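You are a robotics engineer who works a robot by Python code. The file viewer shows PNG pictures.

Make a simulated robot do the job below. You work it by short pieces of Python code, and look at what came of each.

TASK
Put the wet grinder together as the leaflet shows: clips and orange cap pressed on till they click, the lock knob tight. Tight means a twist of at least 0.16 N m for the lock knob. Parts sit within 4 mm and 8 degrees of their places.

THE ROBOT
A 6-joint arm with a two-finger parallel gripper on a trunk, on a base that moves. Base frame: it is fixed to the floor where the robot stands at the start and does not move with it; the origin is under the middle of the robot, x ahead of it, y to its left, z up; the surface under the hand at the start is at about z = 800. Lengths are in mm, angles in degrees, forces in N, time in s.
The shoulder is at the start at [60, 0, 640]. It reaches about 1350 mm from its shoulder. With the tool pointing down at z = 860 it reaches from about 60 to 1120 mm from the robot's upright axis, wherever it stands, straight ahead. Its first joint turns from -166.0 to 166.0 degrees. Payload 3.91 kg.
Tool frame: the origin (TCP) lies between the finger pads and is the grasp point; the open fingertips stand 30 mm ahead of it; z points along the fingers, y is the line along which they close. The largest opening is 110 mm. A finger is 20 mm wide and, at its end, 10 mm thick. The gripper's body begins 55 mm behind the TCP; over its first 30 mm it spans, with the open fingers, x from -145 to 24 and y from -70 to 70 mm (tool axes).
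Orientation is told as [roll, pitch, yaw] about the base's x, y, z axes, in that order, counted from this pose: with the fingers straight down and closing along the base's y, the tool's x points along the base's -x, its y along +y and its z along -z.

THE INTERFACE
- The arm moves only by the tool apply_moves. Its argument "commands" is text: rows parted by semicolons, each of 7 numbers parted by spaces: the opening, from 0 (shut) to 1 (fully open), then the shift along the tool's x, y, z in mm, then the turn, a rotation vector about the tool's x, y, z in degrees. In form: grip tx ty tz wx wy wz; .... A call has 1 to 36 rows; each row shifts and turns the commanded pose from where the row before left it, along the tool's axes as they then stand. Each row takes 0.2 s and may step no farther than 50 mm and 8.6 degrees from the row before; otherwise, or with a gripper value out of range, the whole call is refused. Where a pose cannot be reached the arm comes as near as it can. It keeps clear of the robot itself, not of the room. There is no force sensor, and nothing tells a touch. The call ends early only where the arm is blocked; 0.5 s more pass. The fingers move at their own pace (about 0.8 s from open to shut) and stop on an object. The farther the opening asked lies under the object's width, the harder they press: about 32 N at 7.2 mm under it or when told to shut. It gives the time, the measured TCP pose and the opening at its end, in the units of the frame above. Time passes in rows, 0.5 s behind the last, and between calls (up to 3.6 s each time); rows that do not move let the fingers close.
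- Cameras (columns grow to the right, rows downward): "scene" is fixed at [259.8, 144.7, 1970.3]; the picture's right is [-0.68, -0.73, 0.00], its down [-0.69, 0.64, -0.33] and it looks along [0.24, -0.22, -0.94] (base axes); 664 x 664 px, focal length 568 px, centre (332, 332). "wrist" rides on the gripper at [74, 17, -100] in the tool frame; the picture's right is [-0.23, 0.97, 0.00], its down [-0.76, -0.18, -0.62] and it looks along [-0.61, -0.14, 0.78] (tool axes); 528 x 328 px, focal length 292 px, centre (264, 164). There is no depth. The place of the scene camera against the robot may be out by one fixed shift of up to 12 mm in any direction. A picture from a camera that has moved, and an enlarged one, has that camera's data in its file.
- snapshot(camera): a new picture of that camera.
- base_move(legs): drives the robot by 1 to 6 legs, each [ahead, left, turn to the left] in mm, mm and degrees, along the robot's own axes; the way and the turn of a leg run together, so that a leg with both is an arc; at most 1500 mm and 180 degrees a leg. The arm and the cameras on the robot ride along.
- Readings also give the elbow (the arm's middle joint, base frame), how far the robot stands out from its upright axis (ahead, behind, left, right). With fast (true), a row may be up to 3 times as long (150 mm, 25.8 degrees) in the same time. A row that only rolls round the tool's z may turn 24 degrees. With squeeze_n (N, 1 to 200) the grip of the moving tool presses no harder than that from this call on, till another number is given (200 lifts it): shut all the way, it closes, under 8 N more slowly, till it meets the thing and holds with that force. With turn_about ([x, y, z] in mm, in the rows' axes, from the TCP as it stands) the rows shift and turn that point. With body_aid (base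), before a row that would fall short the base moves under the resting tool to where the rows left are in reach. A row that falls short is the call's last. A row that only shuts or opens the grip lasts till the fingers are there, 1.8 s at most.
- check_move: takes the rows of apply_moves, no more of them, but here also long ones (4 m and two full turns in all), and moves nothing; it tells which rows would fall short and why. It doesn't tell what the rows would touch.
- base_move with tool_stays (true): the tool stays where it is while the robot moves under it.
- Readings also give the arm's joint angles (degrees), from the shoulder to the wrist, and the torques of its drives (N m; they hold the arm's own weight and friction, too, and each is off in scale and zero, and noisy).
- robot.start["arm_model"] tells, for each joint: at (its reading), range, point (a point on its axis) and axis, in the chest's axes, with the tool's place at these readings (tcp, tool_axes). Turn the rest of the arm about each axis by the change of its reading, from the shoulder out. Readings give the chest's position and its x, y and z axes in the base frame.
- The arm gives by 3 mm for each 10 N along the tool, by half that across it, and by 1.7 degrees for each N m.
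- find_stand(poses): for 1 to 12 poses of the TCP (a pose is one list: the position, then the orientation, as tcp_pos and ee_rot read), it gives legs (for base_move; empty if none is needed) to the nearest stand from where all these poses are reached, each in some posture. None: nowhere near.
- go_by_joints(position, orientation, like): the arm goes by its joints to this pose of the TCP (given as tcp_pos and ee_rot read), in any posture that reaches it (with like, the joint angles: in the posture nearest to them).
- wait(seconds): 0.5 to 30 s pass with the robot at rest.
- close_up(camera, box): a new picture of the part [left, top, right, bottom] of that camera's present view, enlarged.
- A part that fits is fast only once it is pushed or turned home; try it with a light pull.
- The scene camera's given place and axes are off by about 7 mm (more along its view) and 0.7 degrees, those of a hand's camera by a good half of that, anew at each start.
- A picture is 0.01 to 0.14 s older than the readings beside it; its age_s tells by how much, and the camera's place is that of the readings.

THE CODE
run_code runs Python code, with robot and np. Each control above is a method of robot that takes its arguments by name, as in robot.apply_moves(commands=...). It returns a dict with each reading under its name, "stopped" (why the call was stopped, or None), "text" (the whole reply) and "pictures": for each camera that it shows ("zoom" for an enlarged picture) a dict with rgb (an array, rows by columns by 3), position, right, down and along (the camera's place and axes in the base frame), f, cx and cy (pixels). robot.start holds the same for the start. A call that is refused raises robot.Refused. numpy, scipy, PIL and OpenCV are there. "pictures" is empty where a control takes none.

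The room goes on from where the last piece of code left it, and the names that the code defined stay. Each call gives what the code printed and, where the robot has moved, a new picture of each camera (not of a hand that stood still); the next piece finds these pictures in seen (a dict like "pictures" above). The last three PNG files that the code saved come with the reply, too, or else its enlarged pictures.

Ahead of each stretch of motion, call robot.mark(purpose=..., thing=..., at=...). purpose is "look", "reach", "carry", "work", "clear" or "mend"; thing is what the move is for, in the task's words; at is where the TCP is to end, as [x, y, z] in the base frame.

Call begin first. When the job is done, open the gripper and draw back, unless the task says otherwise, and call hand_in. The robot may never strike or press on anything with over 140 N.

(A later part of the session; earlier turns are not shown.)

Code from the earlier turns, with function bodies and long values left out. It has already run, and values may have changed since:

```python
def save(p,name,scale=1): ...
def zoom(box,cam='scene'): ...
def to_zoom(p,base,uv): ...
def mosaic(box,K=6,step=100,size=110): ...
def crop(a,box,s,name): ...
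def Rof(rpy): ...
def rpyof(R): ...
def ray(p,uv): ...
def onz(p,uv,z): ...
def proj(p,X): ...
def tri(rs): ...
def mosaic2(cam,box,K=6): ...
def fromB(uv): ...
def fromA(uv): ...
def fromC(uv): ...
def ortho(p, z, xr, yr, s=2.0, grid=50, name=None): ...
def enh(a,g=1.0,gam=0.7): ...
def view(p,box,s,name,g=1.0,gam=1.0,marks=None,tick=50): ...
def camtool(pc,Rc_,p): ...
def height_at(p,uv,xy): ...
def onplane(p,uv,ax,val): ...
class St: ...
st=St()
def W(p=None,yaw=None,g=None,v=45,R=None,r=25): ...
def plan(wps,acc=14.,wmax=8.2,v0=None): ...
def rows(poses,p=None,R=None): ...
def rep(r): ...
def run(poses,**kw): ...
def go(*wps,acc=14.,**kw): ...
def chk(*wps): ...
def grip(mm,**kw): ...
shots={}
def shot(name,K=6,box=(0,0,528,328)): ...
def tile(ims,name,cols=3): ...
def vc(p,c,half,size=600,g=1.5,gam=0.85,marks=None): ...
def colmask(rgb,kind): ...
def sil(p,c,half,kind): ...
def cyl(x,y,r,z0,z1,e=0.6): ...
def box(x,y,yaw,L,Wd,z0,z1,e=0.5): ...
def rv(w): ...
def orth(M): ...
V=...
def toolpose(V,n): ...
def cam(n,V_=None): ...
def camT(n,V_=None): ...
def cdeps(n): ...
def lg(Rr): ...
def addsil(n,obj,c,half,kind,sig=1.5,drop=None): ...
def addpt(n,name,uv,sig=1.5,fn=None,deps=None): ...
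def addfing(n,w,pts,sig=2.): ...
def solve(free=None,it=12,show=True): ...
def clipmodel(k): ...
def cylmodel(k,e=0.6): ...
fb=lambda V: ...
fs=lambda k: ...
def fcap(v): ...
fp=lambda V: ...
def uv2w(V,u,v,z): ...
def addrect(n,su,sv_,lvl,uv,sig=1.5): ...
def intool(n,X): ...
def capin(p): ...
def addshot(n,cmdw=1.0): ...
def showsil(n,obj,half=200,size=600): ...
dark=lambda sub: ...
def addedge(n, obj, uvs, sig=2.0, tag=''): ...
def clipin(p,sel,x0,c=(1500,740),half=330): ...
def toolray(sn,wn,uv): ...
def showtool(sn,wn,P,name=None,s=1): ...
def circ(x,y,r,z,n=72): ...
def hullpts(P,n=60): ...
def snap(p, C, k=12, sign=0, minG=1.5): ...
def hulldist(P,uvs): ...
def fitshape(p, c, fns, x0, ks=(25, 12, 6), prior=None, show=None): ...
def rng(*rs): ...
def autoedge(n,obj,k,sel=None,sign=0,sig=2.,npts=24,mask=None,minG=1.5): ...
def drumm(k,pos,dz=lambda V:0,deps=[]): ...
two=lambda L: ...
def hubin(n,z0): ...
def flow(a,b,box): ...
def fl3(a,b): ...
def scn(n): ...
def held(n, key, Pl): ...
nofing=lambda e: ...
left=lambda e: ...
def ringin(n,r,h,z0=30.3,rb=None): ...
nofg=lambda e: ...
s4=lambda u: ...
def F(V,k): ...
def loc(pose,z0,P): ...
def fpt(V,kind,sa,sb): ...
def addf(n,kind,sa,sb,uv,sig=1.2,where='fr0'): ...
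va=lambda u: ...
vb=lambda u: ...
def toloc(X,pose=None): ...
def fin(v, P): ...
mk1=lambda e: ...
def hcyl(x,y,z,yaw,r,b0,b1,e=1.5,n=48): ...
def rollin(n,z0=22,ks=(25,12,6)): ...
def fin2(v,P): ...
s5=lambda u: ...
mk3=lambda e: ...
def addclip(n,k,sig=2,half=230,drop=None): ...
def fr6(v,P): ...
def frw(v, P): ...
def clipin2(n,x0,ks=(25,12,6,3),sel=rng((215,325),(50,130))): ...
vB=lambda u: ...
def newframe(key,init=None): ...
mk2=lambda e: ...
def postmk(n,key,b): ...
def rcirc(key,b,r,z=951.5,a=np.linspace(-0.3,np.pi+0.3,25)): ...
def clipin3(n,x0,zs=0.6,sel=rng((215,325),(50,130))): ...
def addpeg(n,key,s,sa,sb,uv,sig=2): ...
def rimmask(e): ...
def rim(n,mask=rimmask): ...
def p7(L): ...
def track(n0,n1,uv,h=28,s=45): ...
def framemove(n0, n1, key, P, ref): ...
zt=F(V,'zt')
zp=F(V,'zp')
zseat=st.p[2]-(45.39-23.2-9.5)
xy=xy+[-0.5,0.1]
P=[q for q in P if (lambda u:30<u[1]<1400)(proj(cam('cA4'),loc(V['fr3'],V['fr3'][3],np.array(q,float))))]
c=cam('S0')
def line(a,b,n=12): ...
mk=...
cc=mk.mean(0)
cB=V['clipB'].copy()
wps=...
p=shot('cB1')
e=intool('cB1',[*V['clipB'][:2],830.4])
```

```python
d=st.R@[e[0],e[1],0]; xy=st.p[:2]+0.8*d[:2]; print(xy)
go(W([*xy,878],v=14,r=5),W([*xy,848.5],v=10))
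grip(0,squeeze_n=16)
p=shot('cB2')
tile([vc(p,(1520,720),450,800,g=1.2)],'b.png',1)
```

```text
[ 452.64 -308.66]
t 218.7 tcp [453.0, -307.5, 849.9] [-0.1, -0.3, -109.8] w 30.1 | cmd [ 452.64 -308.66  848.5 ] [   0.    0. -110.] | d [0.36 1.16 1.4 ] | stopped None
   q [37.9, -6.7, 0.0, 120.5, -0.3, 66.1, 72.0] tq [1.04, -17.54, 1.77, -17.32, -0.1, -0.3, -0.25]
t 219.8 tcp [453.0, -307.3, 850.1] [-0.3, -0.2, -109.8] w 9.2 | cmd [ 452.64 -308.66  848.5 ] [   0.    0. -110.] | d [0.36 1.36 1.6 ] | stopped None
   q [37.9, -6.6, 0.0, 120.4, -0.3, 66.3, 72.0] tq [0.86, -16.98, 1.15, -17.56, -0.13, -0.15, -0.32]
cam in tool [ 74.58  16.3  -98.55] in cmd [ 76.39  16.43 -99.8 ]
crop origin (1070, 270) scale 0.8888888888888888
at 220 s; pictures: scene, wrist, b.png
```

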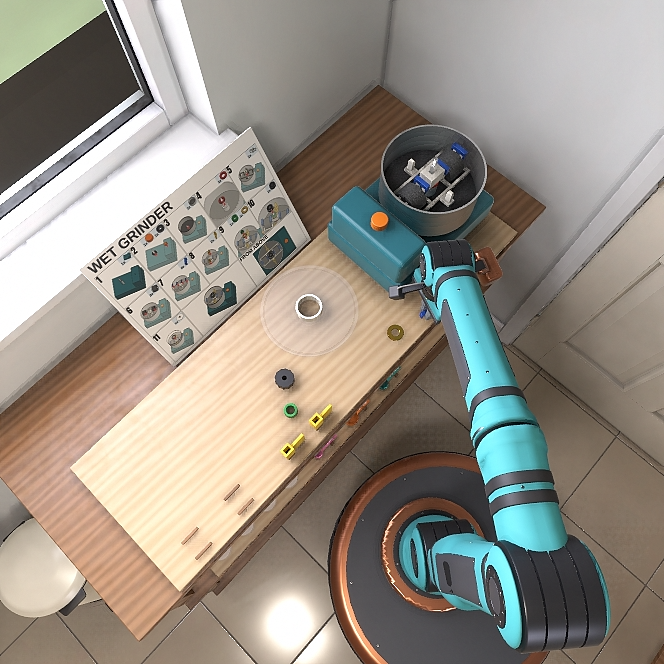

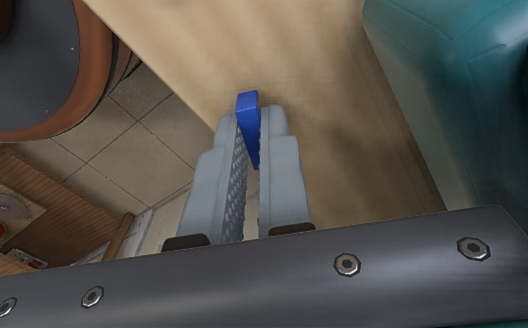

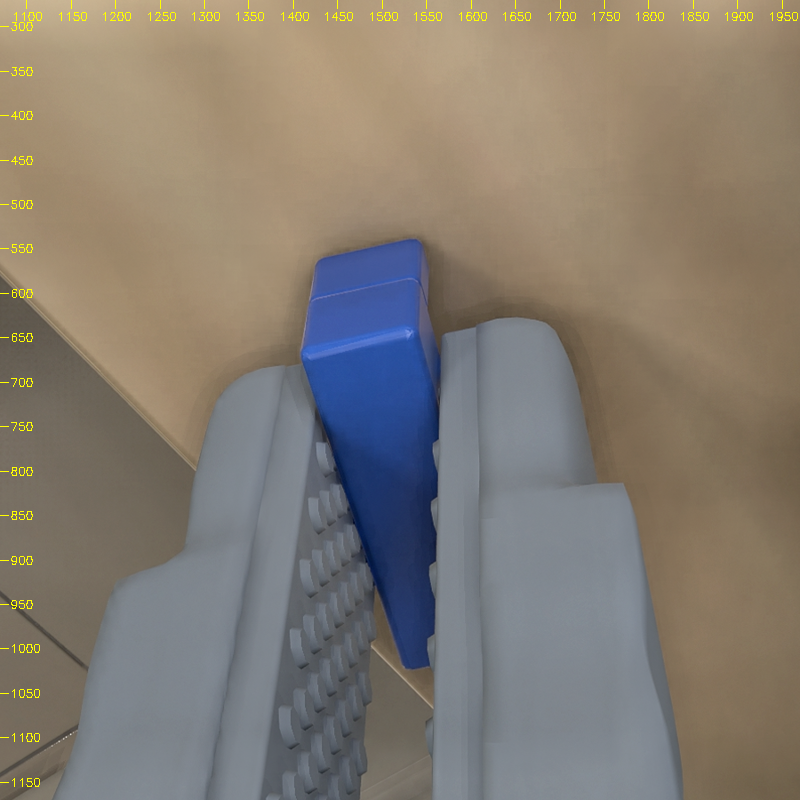

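```python
spot=np.array([466.,-150.])
robot.mark(purpose='carry',thing='blue clip',at=[466.,-150.,849.5])
p0=st.p.copy()
go(W([p0[0],p0[1],874],v=16,r=14),W([454,-235,874],yaw=-120,r=30),W([*spot,868],yaw=-178.5,r=10),W([*spot,849.6],v=7))
p=shot('cB3')
tile([vc(shots['cB2'],(1520,720),450,600,g=1.2),vc(p,(1520,720),450,600,g=1.2)],'b.png',2)
```

```text
t 224.0 tcp [466.1, -149.1, 849.3] [0.0, 0.3, -178.2] w 9.0 | cmd [ 466.  -150.   849.6] [   0.     0.  -178.5] | d [ 0.1  0.9 -0.3] | stopped None
   q [20.2, -13.4, 0.0, 126.5, 0.1, 66.6, 157.9] tq [1.37, -10.55, 0.82, -15.88, -0.05, 0.03, -0.39]
cam in tool [  71.98   15.35 -100.12] in cmd [  71.66   14.08 -100.2 ]
crop origin (1070, 270) scale 0.6666666666666666
crop origin (1070, 270) scale 0.6666666666666666
at 224 s; pictures: scene, wrist, b.png
```

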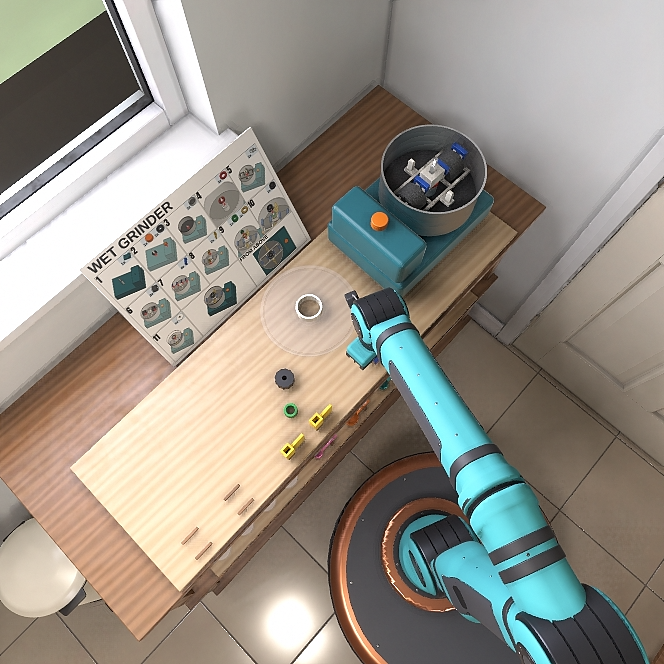

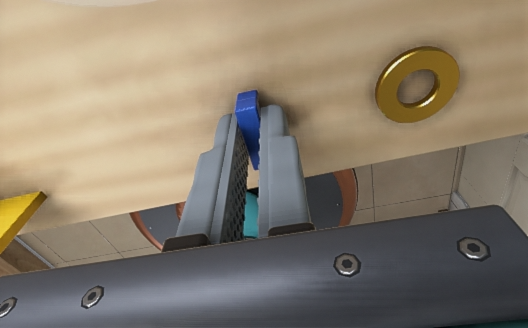

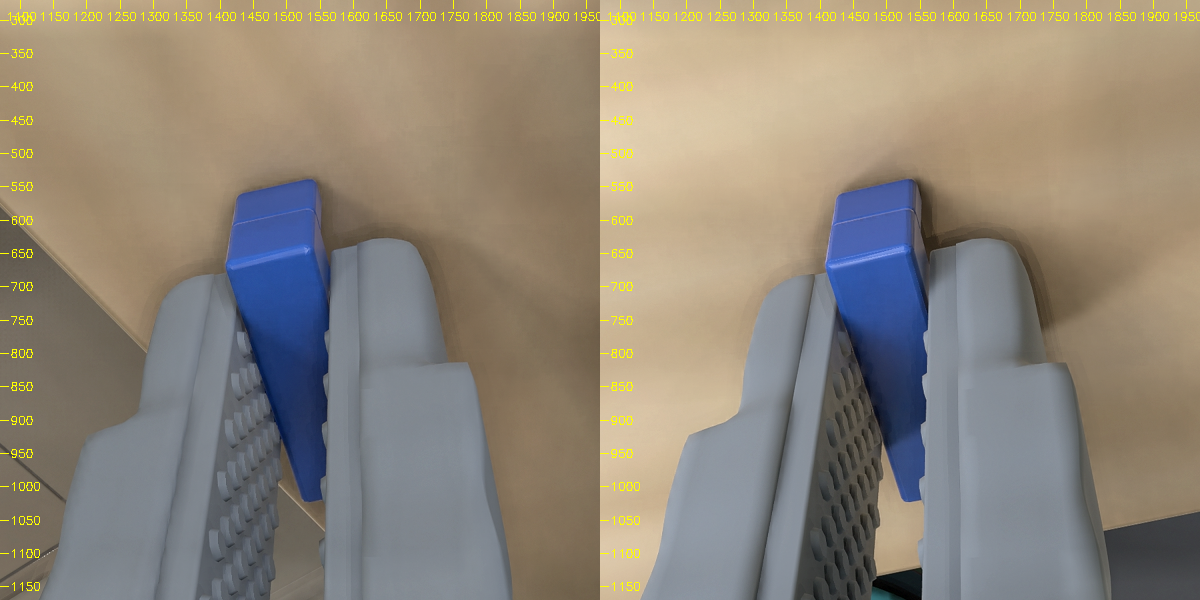

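```python
robot.mark(purpose='reach',thing='blue clip',at=[466.,-150.,856.])
grip(46)
poses=[(np.array([*spot,849.6+(857.0-849.6)*u]),Rof([0,0,-178.5+90*u]),46/110) for u in (0.06,0.15,0.24,0.33,0.42,0.51,0.60,0.69,0.78,0.87,0.95,1.0)]
run(poses)
p=shot('cB4'); n='cB4'
addshot(n,0.4); V['clipB2']=np.array([466,-150,1.5]); clipmodel('clipB2'); addclip(n,'clipB2',half=330)
solve(free=['T_'+n,'clipB2'])
e=intool(n,[*V['clipB2'][:2],830.4]); print(e)
xc,mk=clipin3(n,[e[0],0,e[2],0,0,0],1.0,sel=rng((0,360)))
tile([vc(p,(1520,720),450,800,g=1.2,marks=mk[::3])],'b.png',1)
```

```text
t 224.8 tcp [465.9, -148.1, 849.4] [0.0, 0.2, -178.7] w 45.9 | cmd [ 466.  -150.   849.6] [   0.     0.  -178.5] | d [-0.1  1.9 -0.2] | stopped None
   q [20.2, -13.3, 0.0, 126.4, 0.1, 66.6, 158.5] tq [0.51, -10.84, 1.61, -17.25, -0.03, -0.11, -0.34]
t 227.9 tcp [466.0, -149.8, 855.7] [-0.2, -0.2, -88.3] w 45.9 | cmd [ 466. -150.  857.] [  0.    0.  -88.5] | d [ 0.   0.2 -1.3] | stopped None
   q [20.1, -13.5, 0.0, 125.7, -0.3, 67.8, 68.4] tq [1.29, -10.92, 1.76, -16.4, -0.01, -0.37, -0.33]
cam in tool [  74.35   17.57 -101.12] in cmd [ 74.96  17.67 -99.5 ]
T_cB4 [-0.24  0.03 -0.48 -0.12  0.18  0.1 ] +- [0.47 0.47 0.35 0.11 0.11 0.11]
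clipB2 [ 463.99 -149.03    1.61] +- [0.48 0.52 0.39]
large: {}
[ 1.04 -1.67 26.13]
clip top centre in tool [ 1.04  0.   26.13  0.    0.    0.  ] res 0.0
crop origin (1070, 270) scale 0.8888888888888888
at 228 s; pictures: scene, wrist, b.png
```

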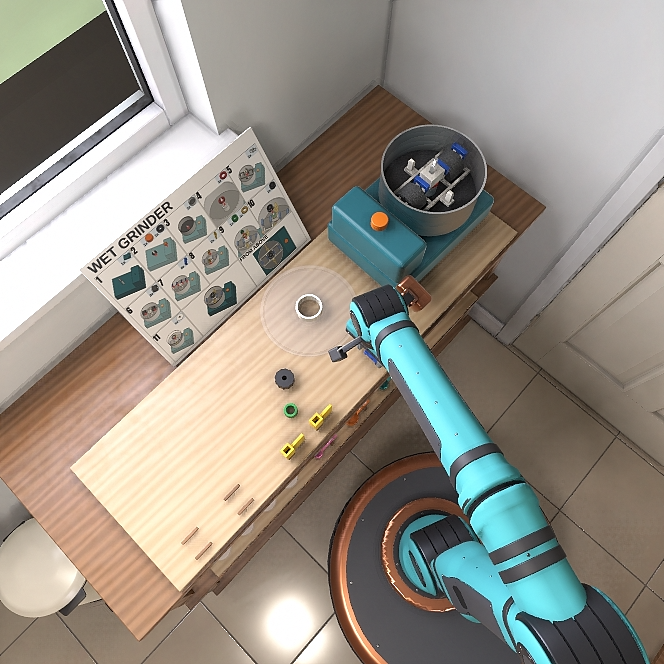

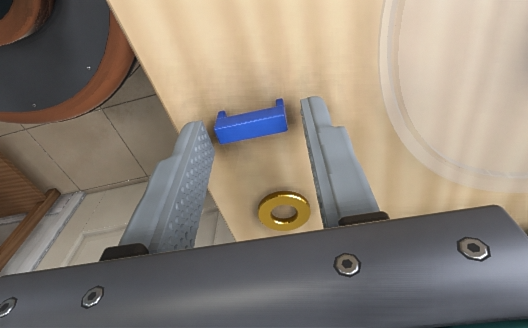

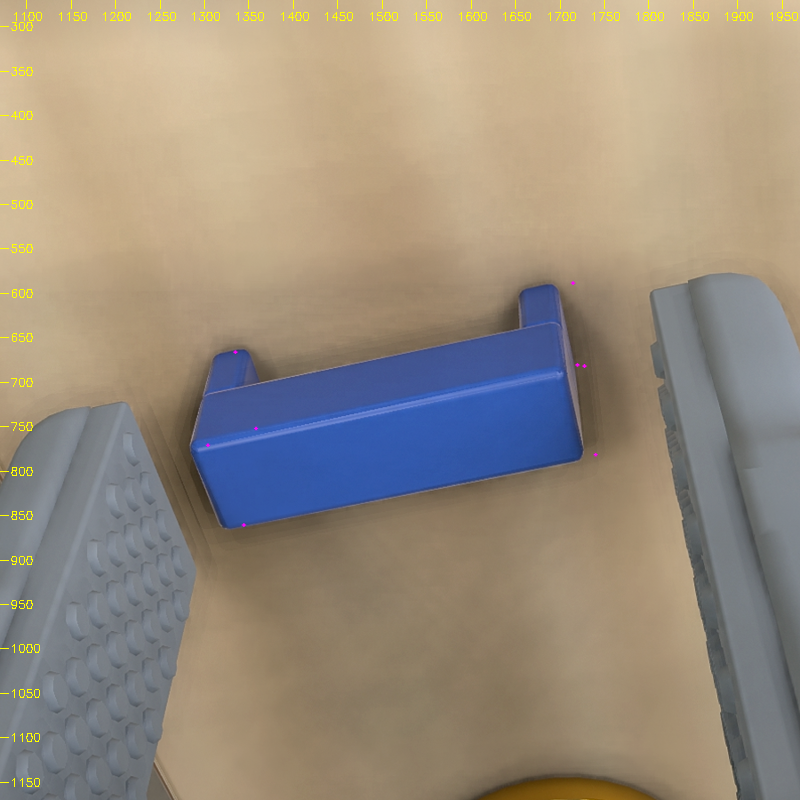

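```python
d=st.R@[0.4,-1.5,0]; xy=st.p[:2]+d[:2]
run([(np.array([*xy,856.0]),st.R.copy(),41/110),(np.array([*xy,856.0]),st.R.copy(),0.)],squeeze_n=200)
p=shot('cB5'); n='cB5'
addshot(n,0.4); print(toolpose(V,n)[0]); solve(free=['T_'+n]); zt_=toolpose(V,n)[0][2]-830.4
xc,mk=clipin3(n,[0.6,0,zt_,0,0,0],0.3)
tile([vc(p,(1520,720),450,800,g=1.2,marks=mk[::3])],'b.png',1)
```

```text
t 229.0 tcp [464.5, -148.8, 856.5] [-0.3, -0.2, -88.3] w 33.7 | cmd [ 464.49 -149.64  856.  ] [  0.    0.  -88.5] | d [0.01 0.84 0.5 ] | stopped None
   q [20.1, -13.6, 0.0, 125.7, -0.3, 68.0, 68.3] tq [0.2, -9.44, 1.69, -16.09, -0.01, -0.12, -0.3]
cam in tool [  73.73   18.18 -100.75] in cmd [  74.98   18.48 -100.9 ]
[ 464.49 -149.64  856.  ]
T_cB5 [-0.05  0.16  0.6  -0.16  0.26  0.08] +- [0.47 0.47 0.54 0.11 0.11 0.11]
large: {}
clip top centre in tool [ 1.15  0.34 26.18 -0.23 -0.1   0.13] res 1.0
crop origin (1070, 270) scale 0.8888888888888888
at 229 s; pictures: scene, wrist, b.png
```

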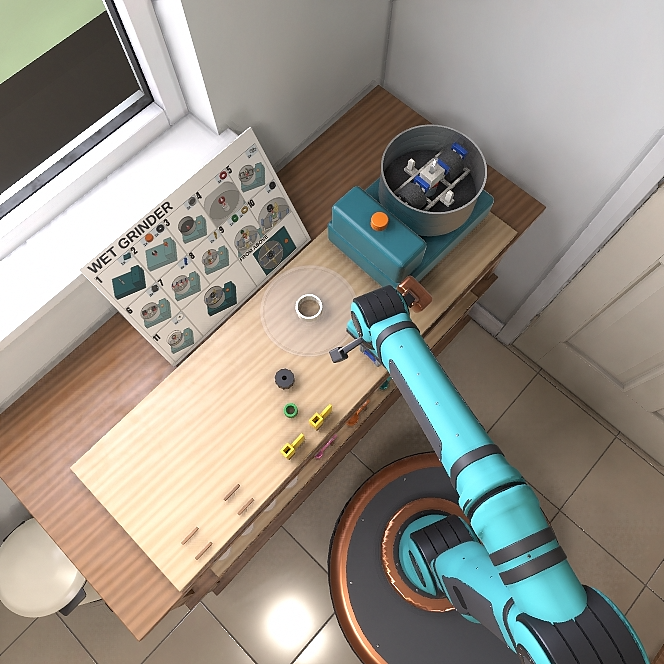

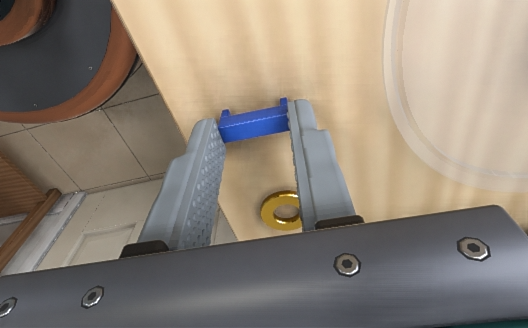

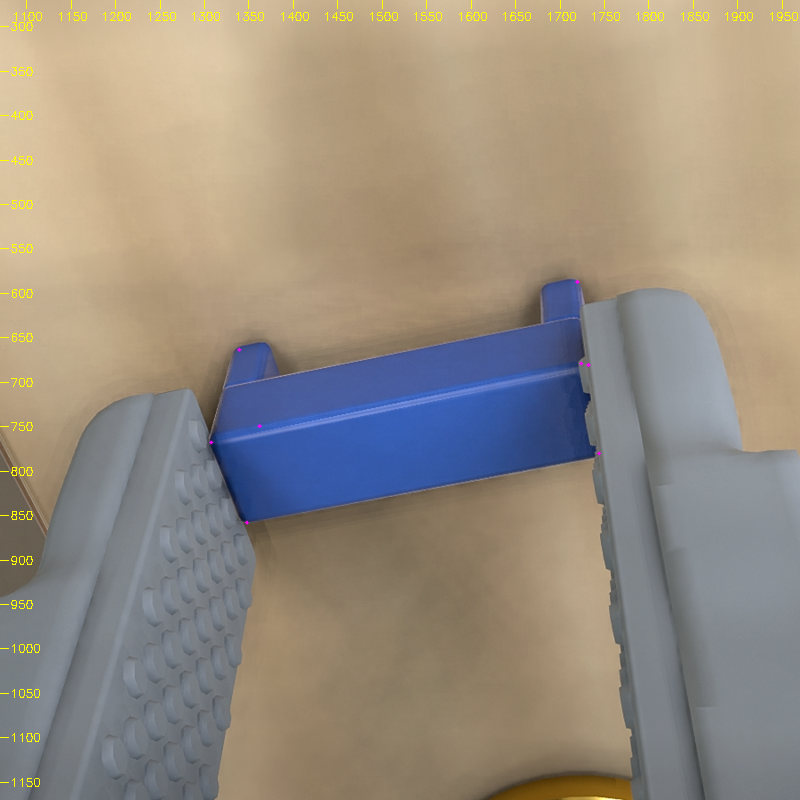

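```python
run([(np.array([*xy,856.0]),st.R.copy(),38/110),(np.array([*xy,854.3]),st.R.copy(),38/110)])
p=shot('cB6'); n='cB6'
addshot(n,0.2); solve(free=['T_'+n]); print(toolpose(V,n)[0][2]-830.4)
for uv in ((1735,1262),(1690,1180),(800,330),(1000,760)):
    print(uv,track('cB5','cB6',np.array(uv,float),30,25)[0]-uv)
xc,mk=clipin3(n,[1.0,0,25,0,0,0],1.5)
tile([vc(p,(1520,720),450,800,g=1.2,marks=mk[::3])],'b.png',1)
```

```text
t 230.3 tcp [464.9, -149.5, 854.2] [-0.2, 0.1, -88.2] w 37.8 | cmd [ 464.49 -149.64  854.3 ] [  0.    0.  -88.5] | d [ 0.41  0.14 -0.1 ] | stopped None
   q [20.4, -13.5, 0.0, 126.0, 0.1, 67.5, 67.9] tq [1.25, -11.33, 1.29, -16.88, -0.21, -0.29, -0.4]
cam in tool [  73.92   15.37 -100.13] in cmd [  73.95   15.75 -100.1 ]
T_cB6 [-0.73 -0.25 -0.29  0.12  0.16  0.19] +- [0.6  0.56 0.58 0.12 0.12 0.12]
large: {}
23.609412983430502
(1735, 1262) [-1.49 21.08]
(1690, 1180) [-3.38 20.16]
(800, 330) [-10.96  21.82]
(1000, 760) [-7.9  24.11]
clip top centre in tool [ 1.58  0.01 23.51 -0.02 -0.05 -0.17] res 1.0
crop origin (1070, 270) scale 0.8888888888888888
at 230 s; pictures: scene, wrist, b.png
```

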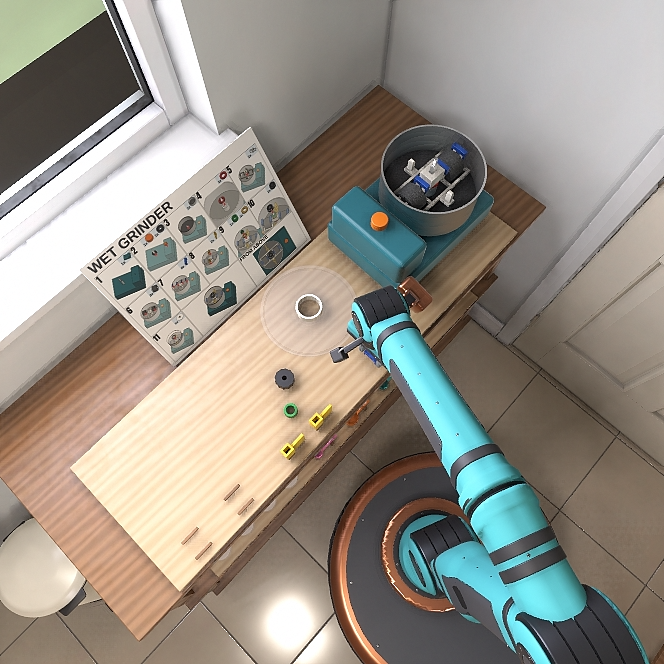

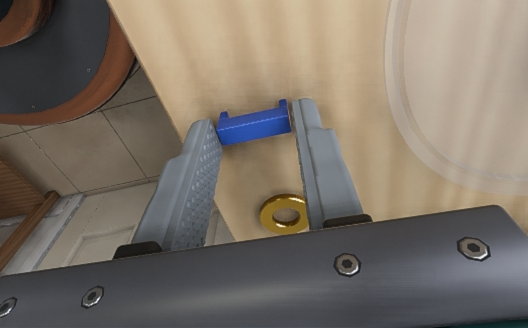

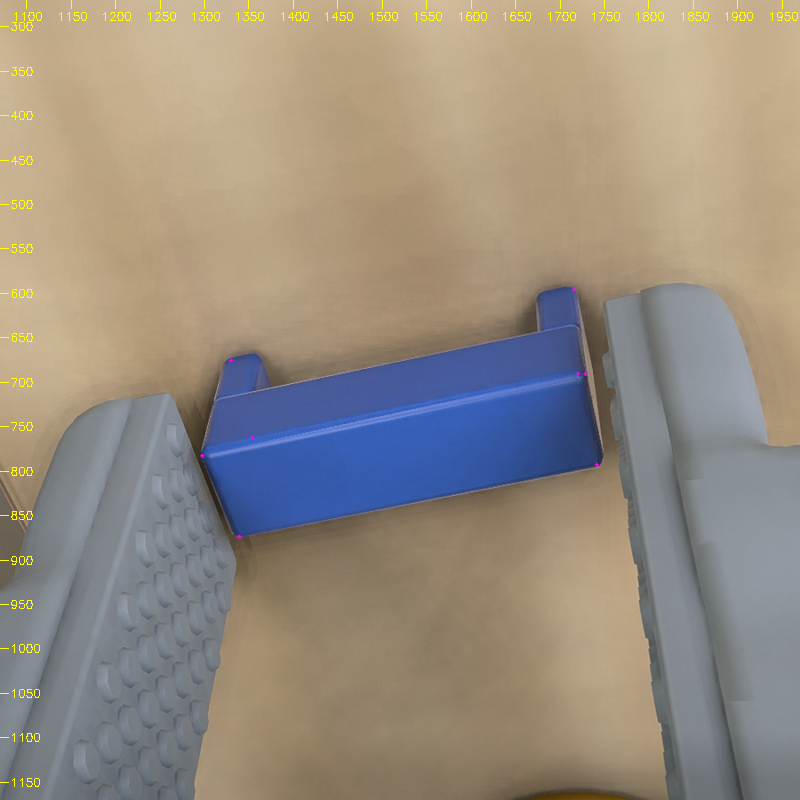

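```python
d=st.R@[0.8,0,0]; xy=st.p[:2]+d[:2]
run([(np.array([*xy,855.6]),st.R.copy(),38/110),(np.array([*xy,855.6]),st.R.copy(),38/110),(np.array([*xy,855.6]),st.R.copy(),0.)])
p=shot('cB7'); n='cB7'
addshot(n,0.2); solve(free=['T_'+n]); zt_=toolpose(V,n)[0][2]-830.4; print(zt_)
xc,mk=clipin3(n,[1.0,0,zt_,0,0,0],0.6)
tile([vc(p,(1520,720),450,800,g=1.2,marks=mk[::3])],'b.png',1)
```

```text
t 231.3 tcp [464.8, -148.4, 855.6] [-0.2, 0.1, -88.2] w 33.8 | cmd [ 464.47 -148.84  855.6 ] [  0.    0.  -88.5] | d [0.33 0.44 0.  ] | stopped None
   q [20.2, -13.5, 0.0, 125.8, 0.1, 67.8, 68.1] tq [-0.18, -10.62, 1.17, -17.43, -0.1, -0.11, -0.33]
cam in tool [  73.57   16.96 -101.23] in cmd [  73.91   17.27 -101.3 ]
T_cB7 [-0.1  -0.14  0.4   0.11  0.19  0.19] +- [0.56 0.57 0.59 0.12 0.12 0.12]
large: {}
25.6018124041899
clip top centre in tool [ 0.46  0.06 25.22 -0.16 -0.11 -0.39] res 1.2
crop origin (1070, 270) scale 0.8888888888888888
at 231 s; pictures: scene, wrist, b.png
```

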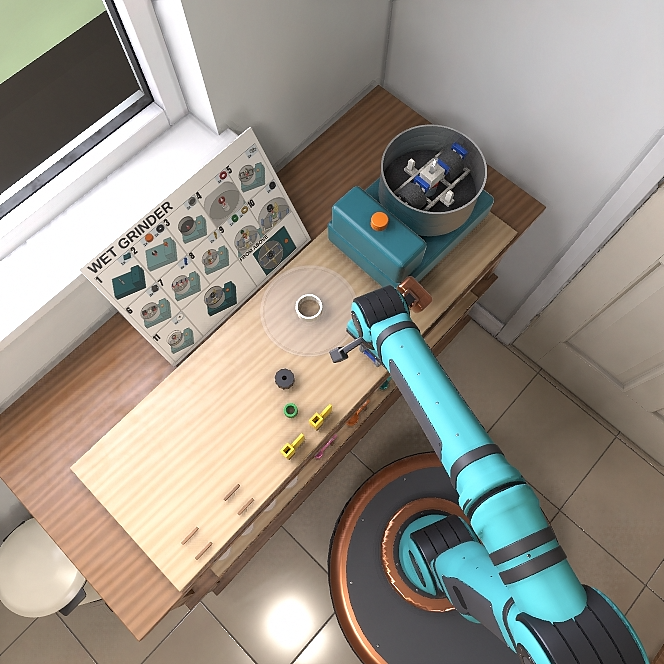

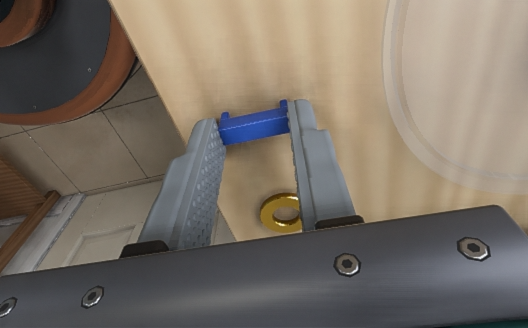

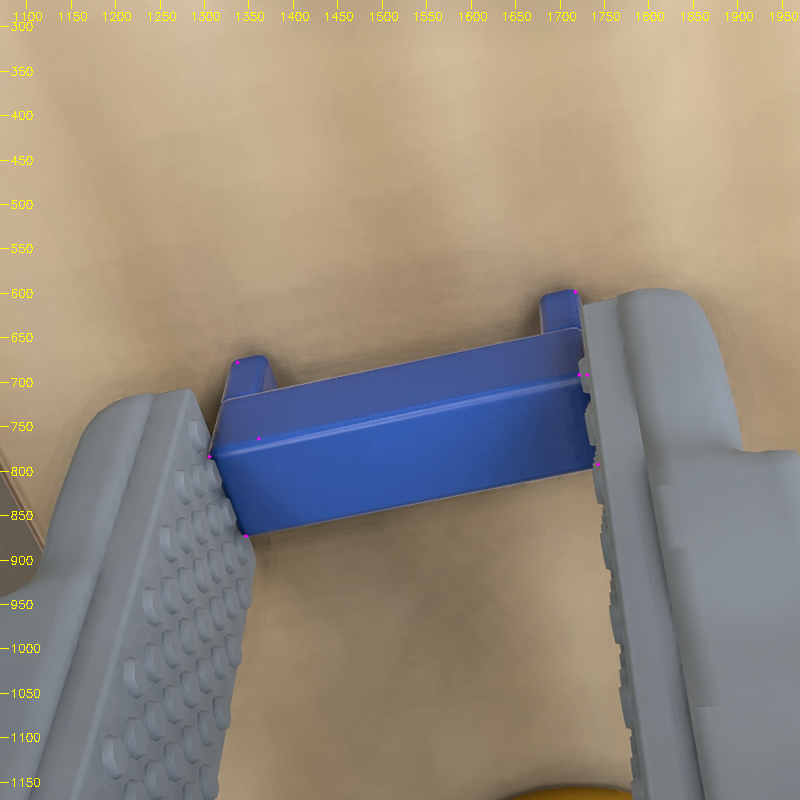

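```python
yaw=-88.5
tgt=loc(V['fr3'],0,[0,86.5,0])[:2]; Rg=Rof([0,0,yaw]); xy=tgt-(Rg@[xc[0],0,0])[:2]; print(tgt,xy)
robot.mark(purpose='carry',thing='blue clip',at=[float(xy[0]),float(xy[1]),1008.7])
p0=st.p.copy()
go(W([p0[0],p0[1],1062],r=70),W([530,-300,1072],r=60),W([xy[0],xy[1],1068],r=22),W([xy[0],xy[1],1033],v=16))
p=shot('cB8'); n='cB8'
addshot(n,0.4)
E=rim(n,lambda e:(e[:,1]<1200)&((e[:,0]<900)|(e[:,0]>2100)|(e[:,1]<560))); solve(free=['T_'+n])
mk=np.concatenate([postmk(n,'fr3',86),E])
view(p,(0,0,3168,1968),0.5,'a.png',1.3,0.85,marks=mk,tick=200)
xc,_=clipin3(n,[xc[0],0,25.2,0,0,0],0.3)
print(intool(n,loc(V['fr3'],V['fr3'][3],np.array([0,86,F(V,'zp')]))))
tile([vc(p,(1530,620),220,800,marks=postmk(n,'fr3',86))],'b.png',1)
```

```text
[ 630.01 -384.83] [ 630.02 -385.29]
t 235.9 tcp [629.6, -383.7, 1034.2] [-0.2, 0.0, -88.4] w 33.8 | cmd [ 630.02 -385.29 1033.  ] [  0.    0.  -88.5] | d [-0.42  1.59  1.2 ] | stopped None
   q [34.0, 8.5, 0.0, 84.0, 0.0, 87.3, 54.4] tq [0.2, -33.5, 0.91, -17.37, -0.08, -0.28, -0.29]
cam in tool [ 74.83  17.65 -99.86] in cmd [  76.46   17.49 -101.  ]
T_cB8 [-0.4   1.87  0.35  0.02  0.13  0.06] +- [0.2  0.13 0.24 0.1  0.1  0.1 ]
large: {}
clip top centre in tool [ 0.59  0.07 24.96 -0.18  0.73 -0.34] res 1.8
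[-1.94  0.49 59.31]
crop origin (1310, 400) scale 1.8181818181818181
at 236 s; pictures: scene, wrist, a.png, b.png
```

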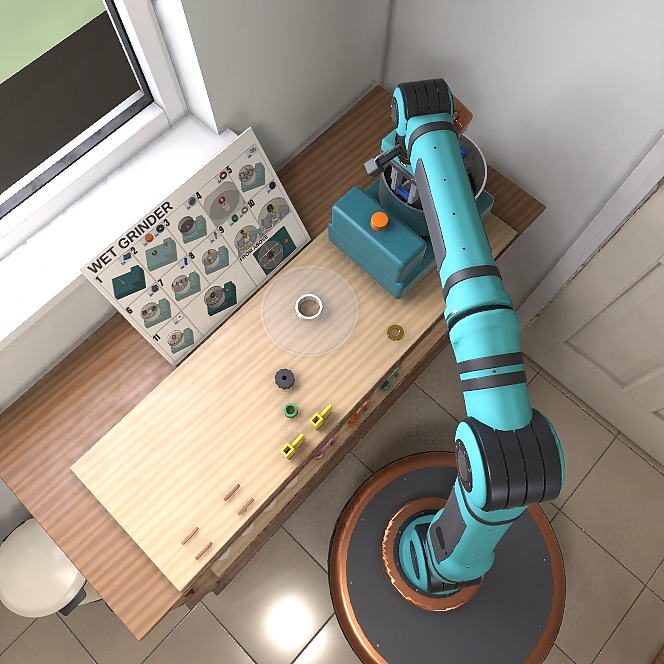

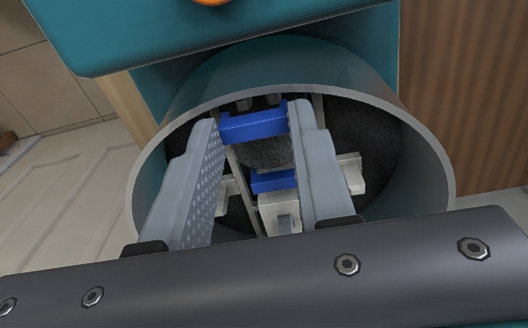

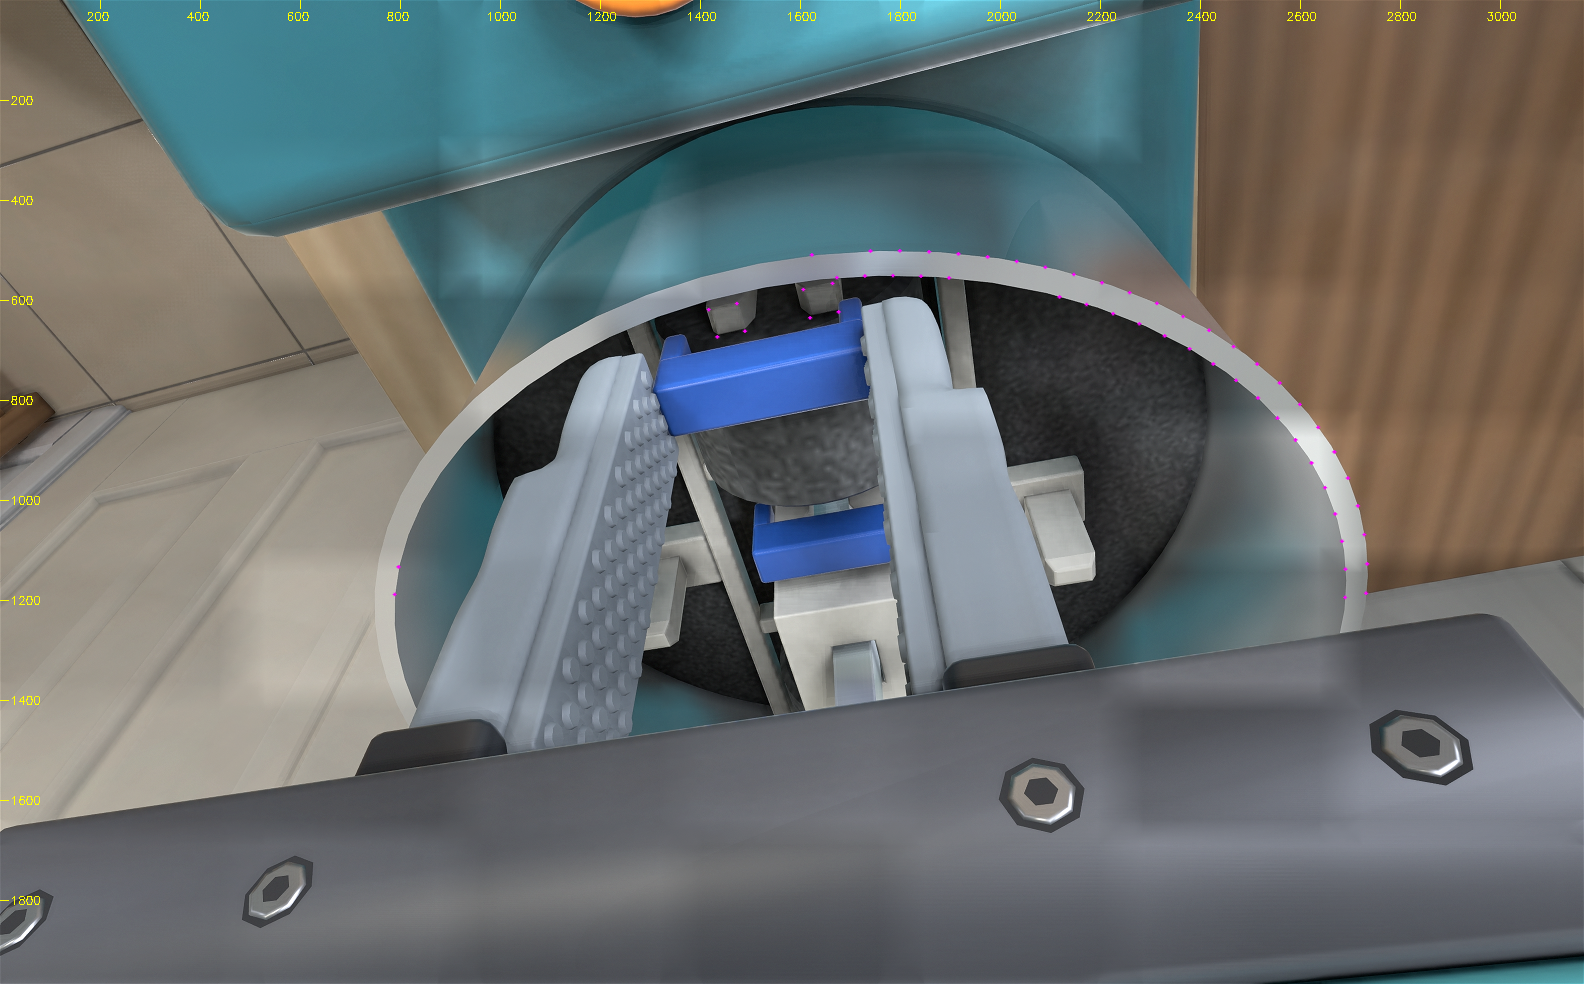

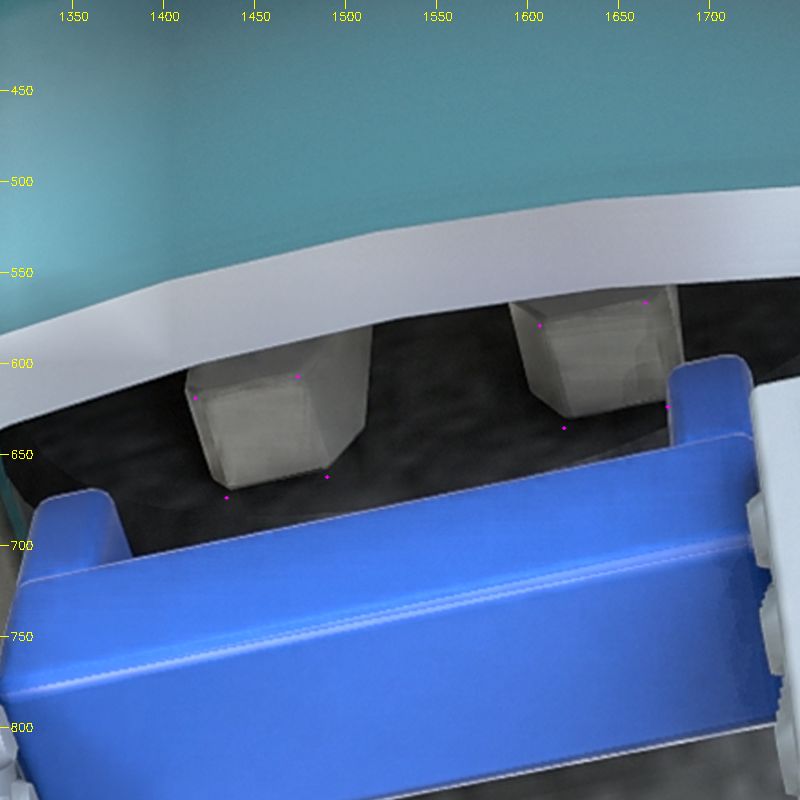

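```python
zseat=st.p[2]-(59.3-25.1-9.5); d=st.R@[-1.1,0.6,0]; xy=st.p[:2]+d[:2]; print(zseat,xy)
go(W([*xy,1029],v=4,r=1),W([*xy,zseat+10.5],v=6))
p=shot('cB9'); n='cB9'
addshot(n,0.2)
E=rim(n,lambda e:(e[:,1]<1200)&((e[:,0]<880)|(e[:,0]>2100)|(e[:,1]<560))); solve(free=['T_'+n])
print(intool(n,loc(V['fr3'],V['fr3'][3],np.array([0,86,F(V,'zp')]))))
view(p,(600,300,2400,1400),0.8,'a.png',1.5,0.8,marks=np.concatenate([postmk(n,'fr3',86),E]),tick=100)
```

```text
1008.3 [ 630.65 -386.38]
t 236.9 tcp [629.8, -387.2, 1019.3] [-0.2, 0.1, -88.4] w 33.8 | cmd [ 630.65 -386.38 1018.8 ] [  0.    0.  -88.5] | d [-0.85 -0.82  0.5 ] | stopped None
   q [34.1, 8.7, 0.0, 85.2, 0.0, 86.0, 54.2] tq [1.49, -33.68, 1.37, -18.06, -0.11, -0.25, -0.27]
cam in tool [  74.49   18.23 -101.53] in cmd [  73.54   17.58 -102.1 ]
T_cB9 [-0.39  0.69  0.87  0.07  0.1   0.06] +- [0.19 0.08 0.2  0.12 0.11 0.12]
large: {}
[ 0.31 -0.15 45.63]
at 237 s; pictures: scene, wrist, a.png
```

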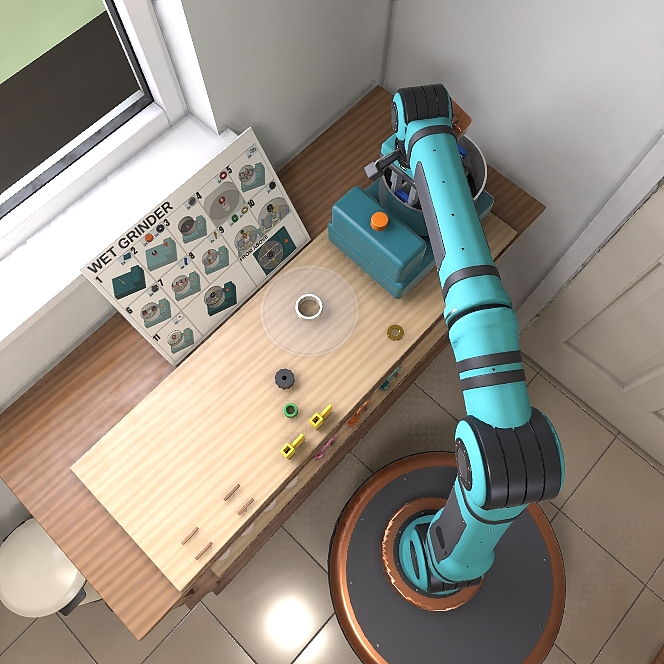

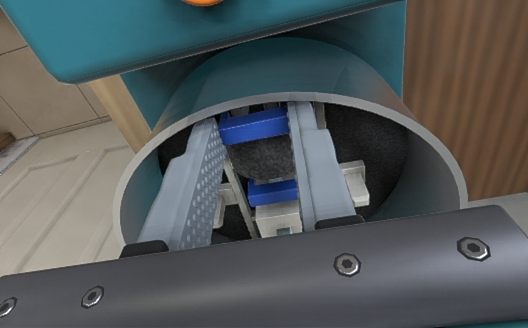

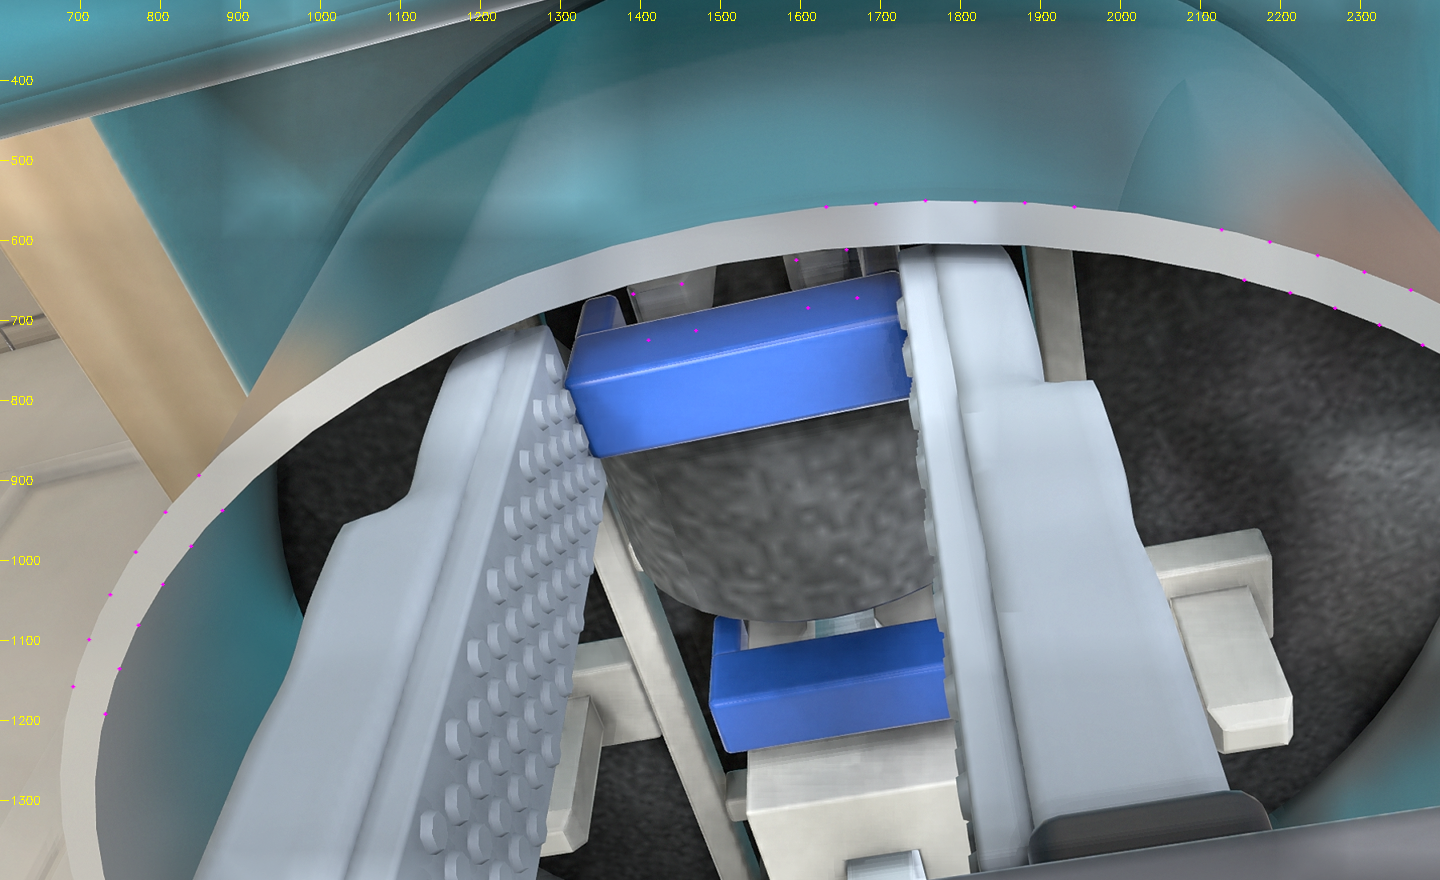

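```python
n='cB9'
ims=[]
for bB in(60,61.5):
    mk=np.concatenate([proj(cam(n),rcirc('fr3',b,r)) for b,r in((bB-21,25),(bB-19,29))])
    ims.append(vc(shots[n],(1590,1000),220,600,marks=mk))
tile(ims,'b.png',2)
go(W([*xy,zseat-2.0],v=2.5))
p=shot('cB10'); n='cB10'
addshot(n,0.1)
E=rim(n,lambda e:(e[:,1]<1200)&((e[:,0]<880)|(e[:,0]>2100)|(e[:,1]<620))); solve(free=['T_'+n])
print(intool(n,loc(V['fr3'],V['fr3'][3],np.array([0,86,F(V,'zp')]))))
view(p,(600,300,2400,1400),0.8,'a.png',1.5,0.8,tick=100)
```

```text
crop origin (1370, 780) scale 1.3636363636363635
crop origin (1370, 780) scale 1.3636363636363635
t 238.3 tcp [630.3, -385.7, 1008.0] [-0.1, 0.0, -88.4] w 33.8 | cmd [ 630.65 -386.38 1006.3 ] [  0.    0.  -88.5] | d [-0.35  0.68  1.7 ] | stopped None
   q [34.1, 8.7, 0.0, 86.4, 0.0, 84.7, 54.2] tq [0.76, -32.93, 1.74, -16.67, -0.02, -0.35, -0.31]
cam in tool [  73.33   17.58 -101.23] in cmd [  74.05   17.3  -102.9 ]
T_cB10 [-0.4   0.52  2.2  -0.    0.04  0.08] +- [0.19 0.08 0.23 0.12 0.11 0.12]
large: {}
[ 0.54 -0.19 34.47]
at 238 s; pictures: scene, wrist, b.png, a.png
```

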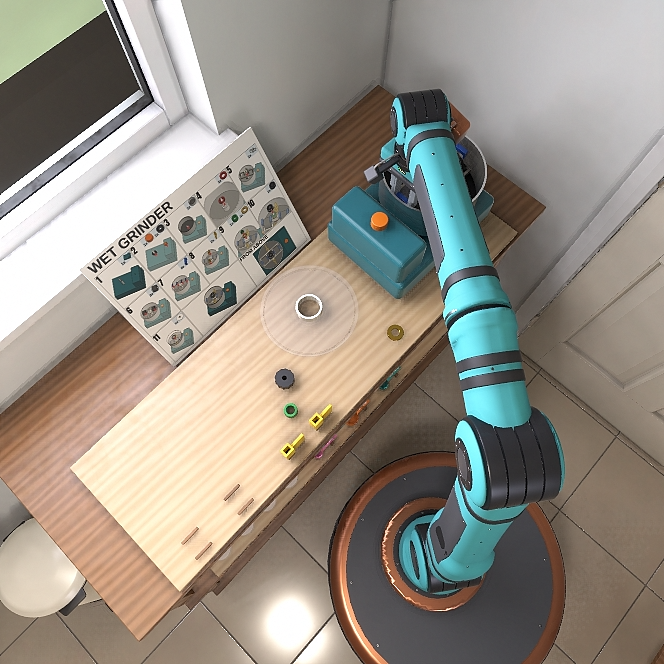

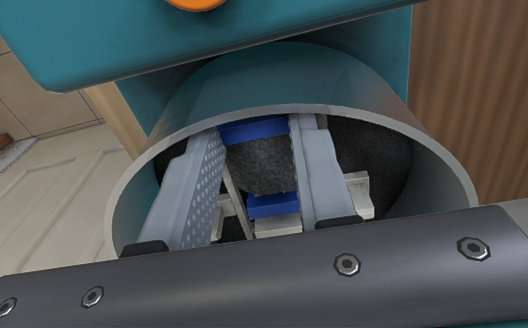

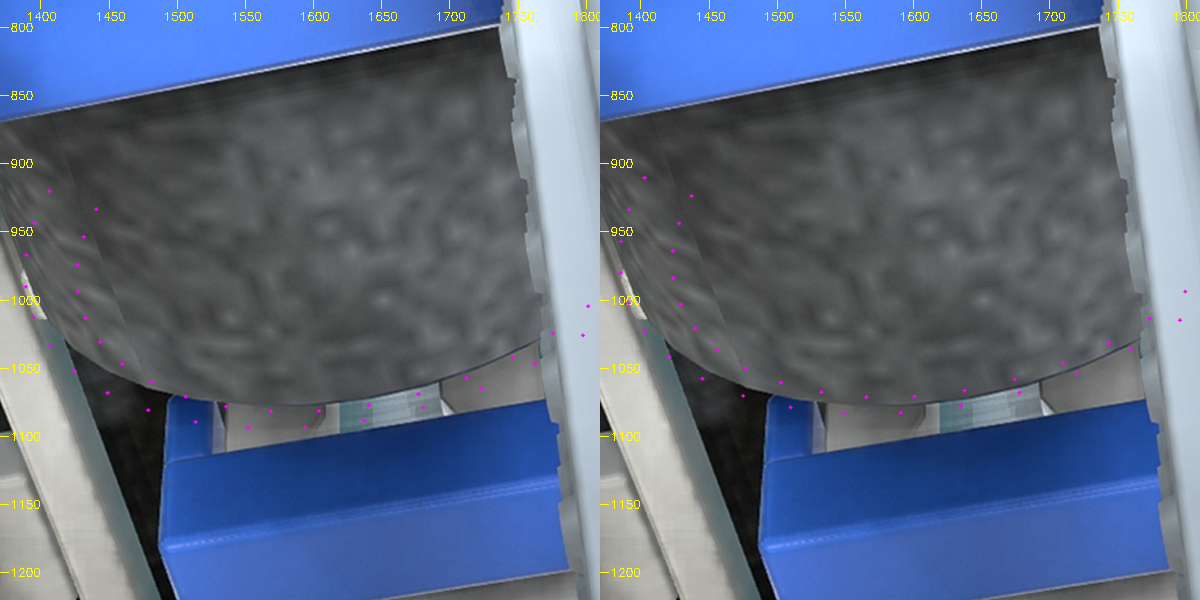

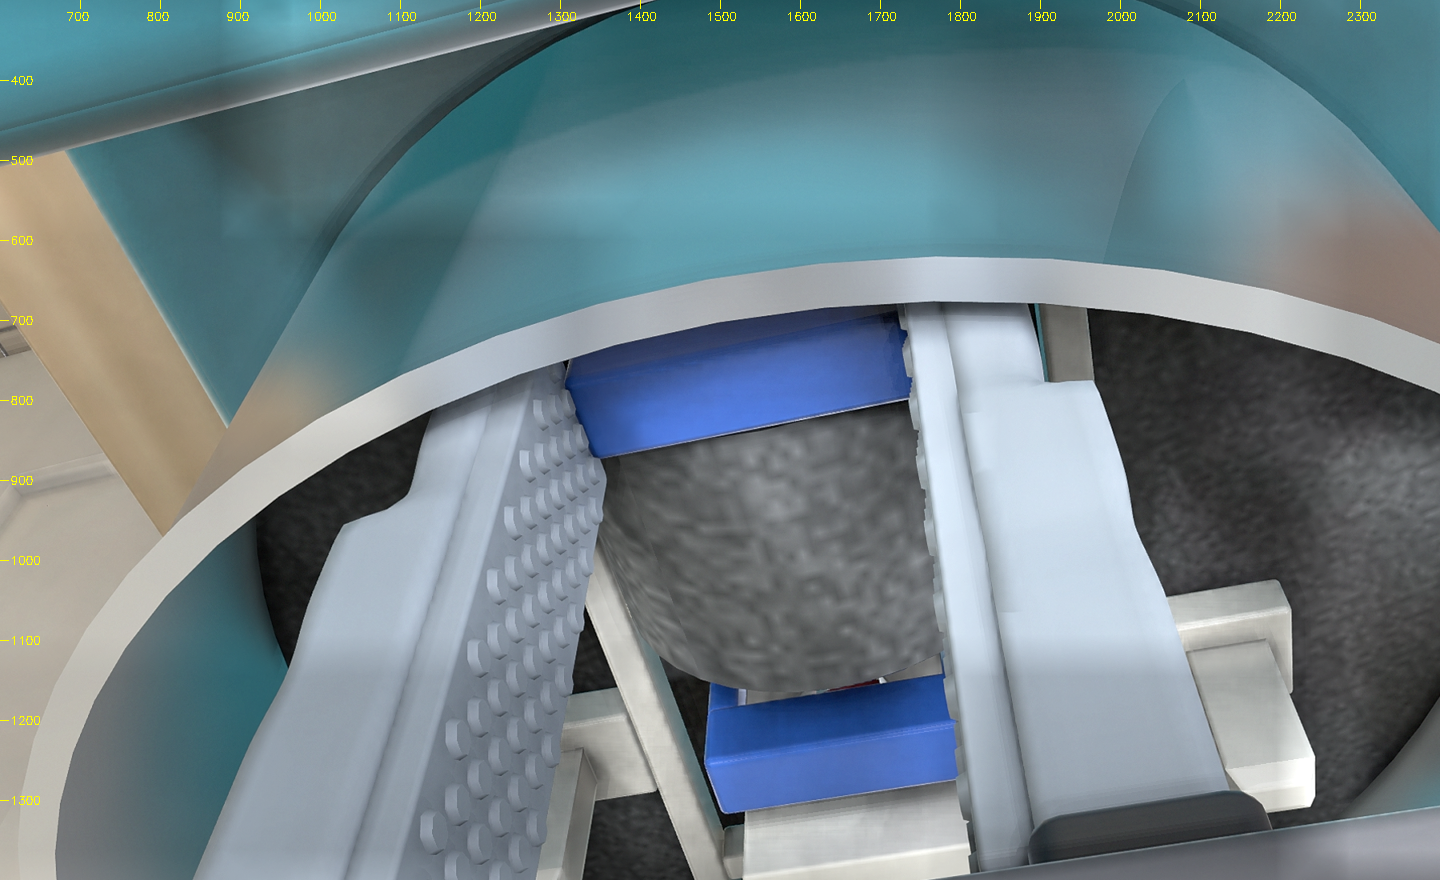

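```python
robot.mark(purpose='work',thing='blue clip',at=[float(xy[0]),float(xy[1]),float(zseat-2)])
go(W([*xy,zseat-11.3],v=2.2))
p=shot('cB11')
tile([view(shots[n],(850,500,2350,1450),0.6,None,1.4,0.8,tick=100) for n in('cB10','cB11')],'a.png',2)
P=[(-15.8,19.7,zt),(60,4,32.7),(60,-4,32.7),(48,-4,32.7),(64,10,7),(-64,10,7),(-17,34.7,47),(-17,25.3,47),(38.7,10,7),(-38.7,-10,7)]
framemove('cB10','cB11','fr3',P,(0,86,zp))
```

```text
t 239.6 tcp [630.3, -386.0, 1004.0] [0.0, -0.2, -88.4] w 33.8 | cmd [ 630.65 -386.38  997.  ] [  0.    0.  -88.5] | d [-0.35  0.38  7.  ] | stopped None
   q [34.0, 8.8, 0.0, 86.7, -0.1, 84.2, 54.3] tq [1.12, -20.6, 1.45, -7.59, -0.06, -0.66, -0.31]
cam in tool [  74.09   17.49 -101.86] in cmd [  74.86   17.02 -108.6 ]
shifts [[-1.1, 18.1], [7.2, 23.6], [7.4, 21.9], [-1.1, 0.0], [5.9, 23.4], [-0.0, 0.0], [0.2, 19.6], [0.6, 21.5], [0.1, 2.3], [0.1, 24.0]] score [0.71, 1.0, 0.96, 0.94, 0.99, 0.99, 0.95, 0.94, 0.91, 1.0]
move of ref in tool [-0.98  0.4  -2.68 -0.66  0.9   0.47] rms 7.27
at 240 s; pictures: scene, wrist, a.png
```

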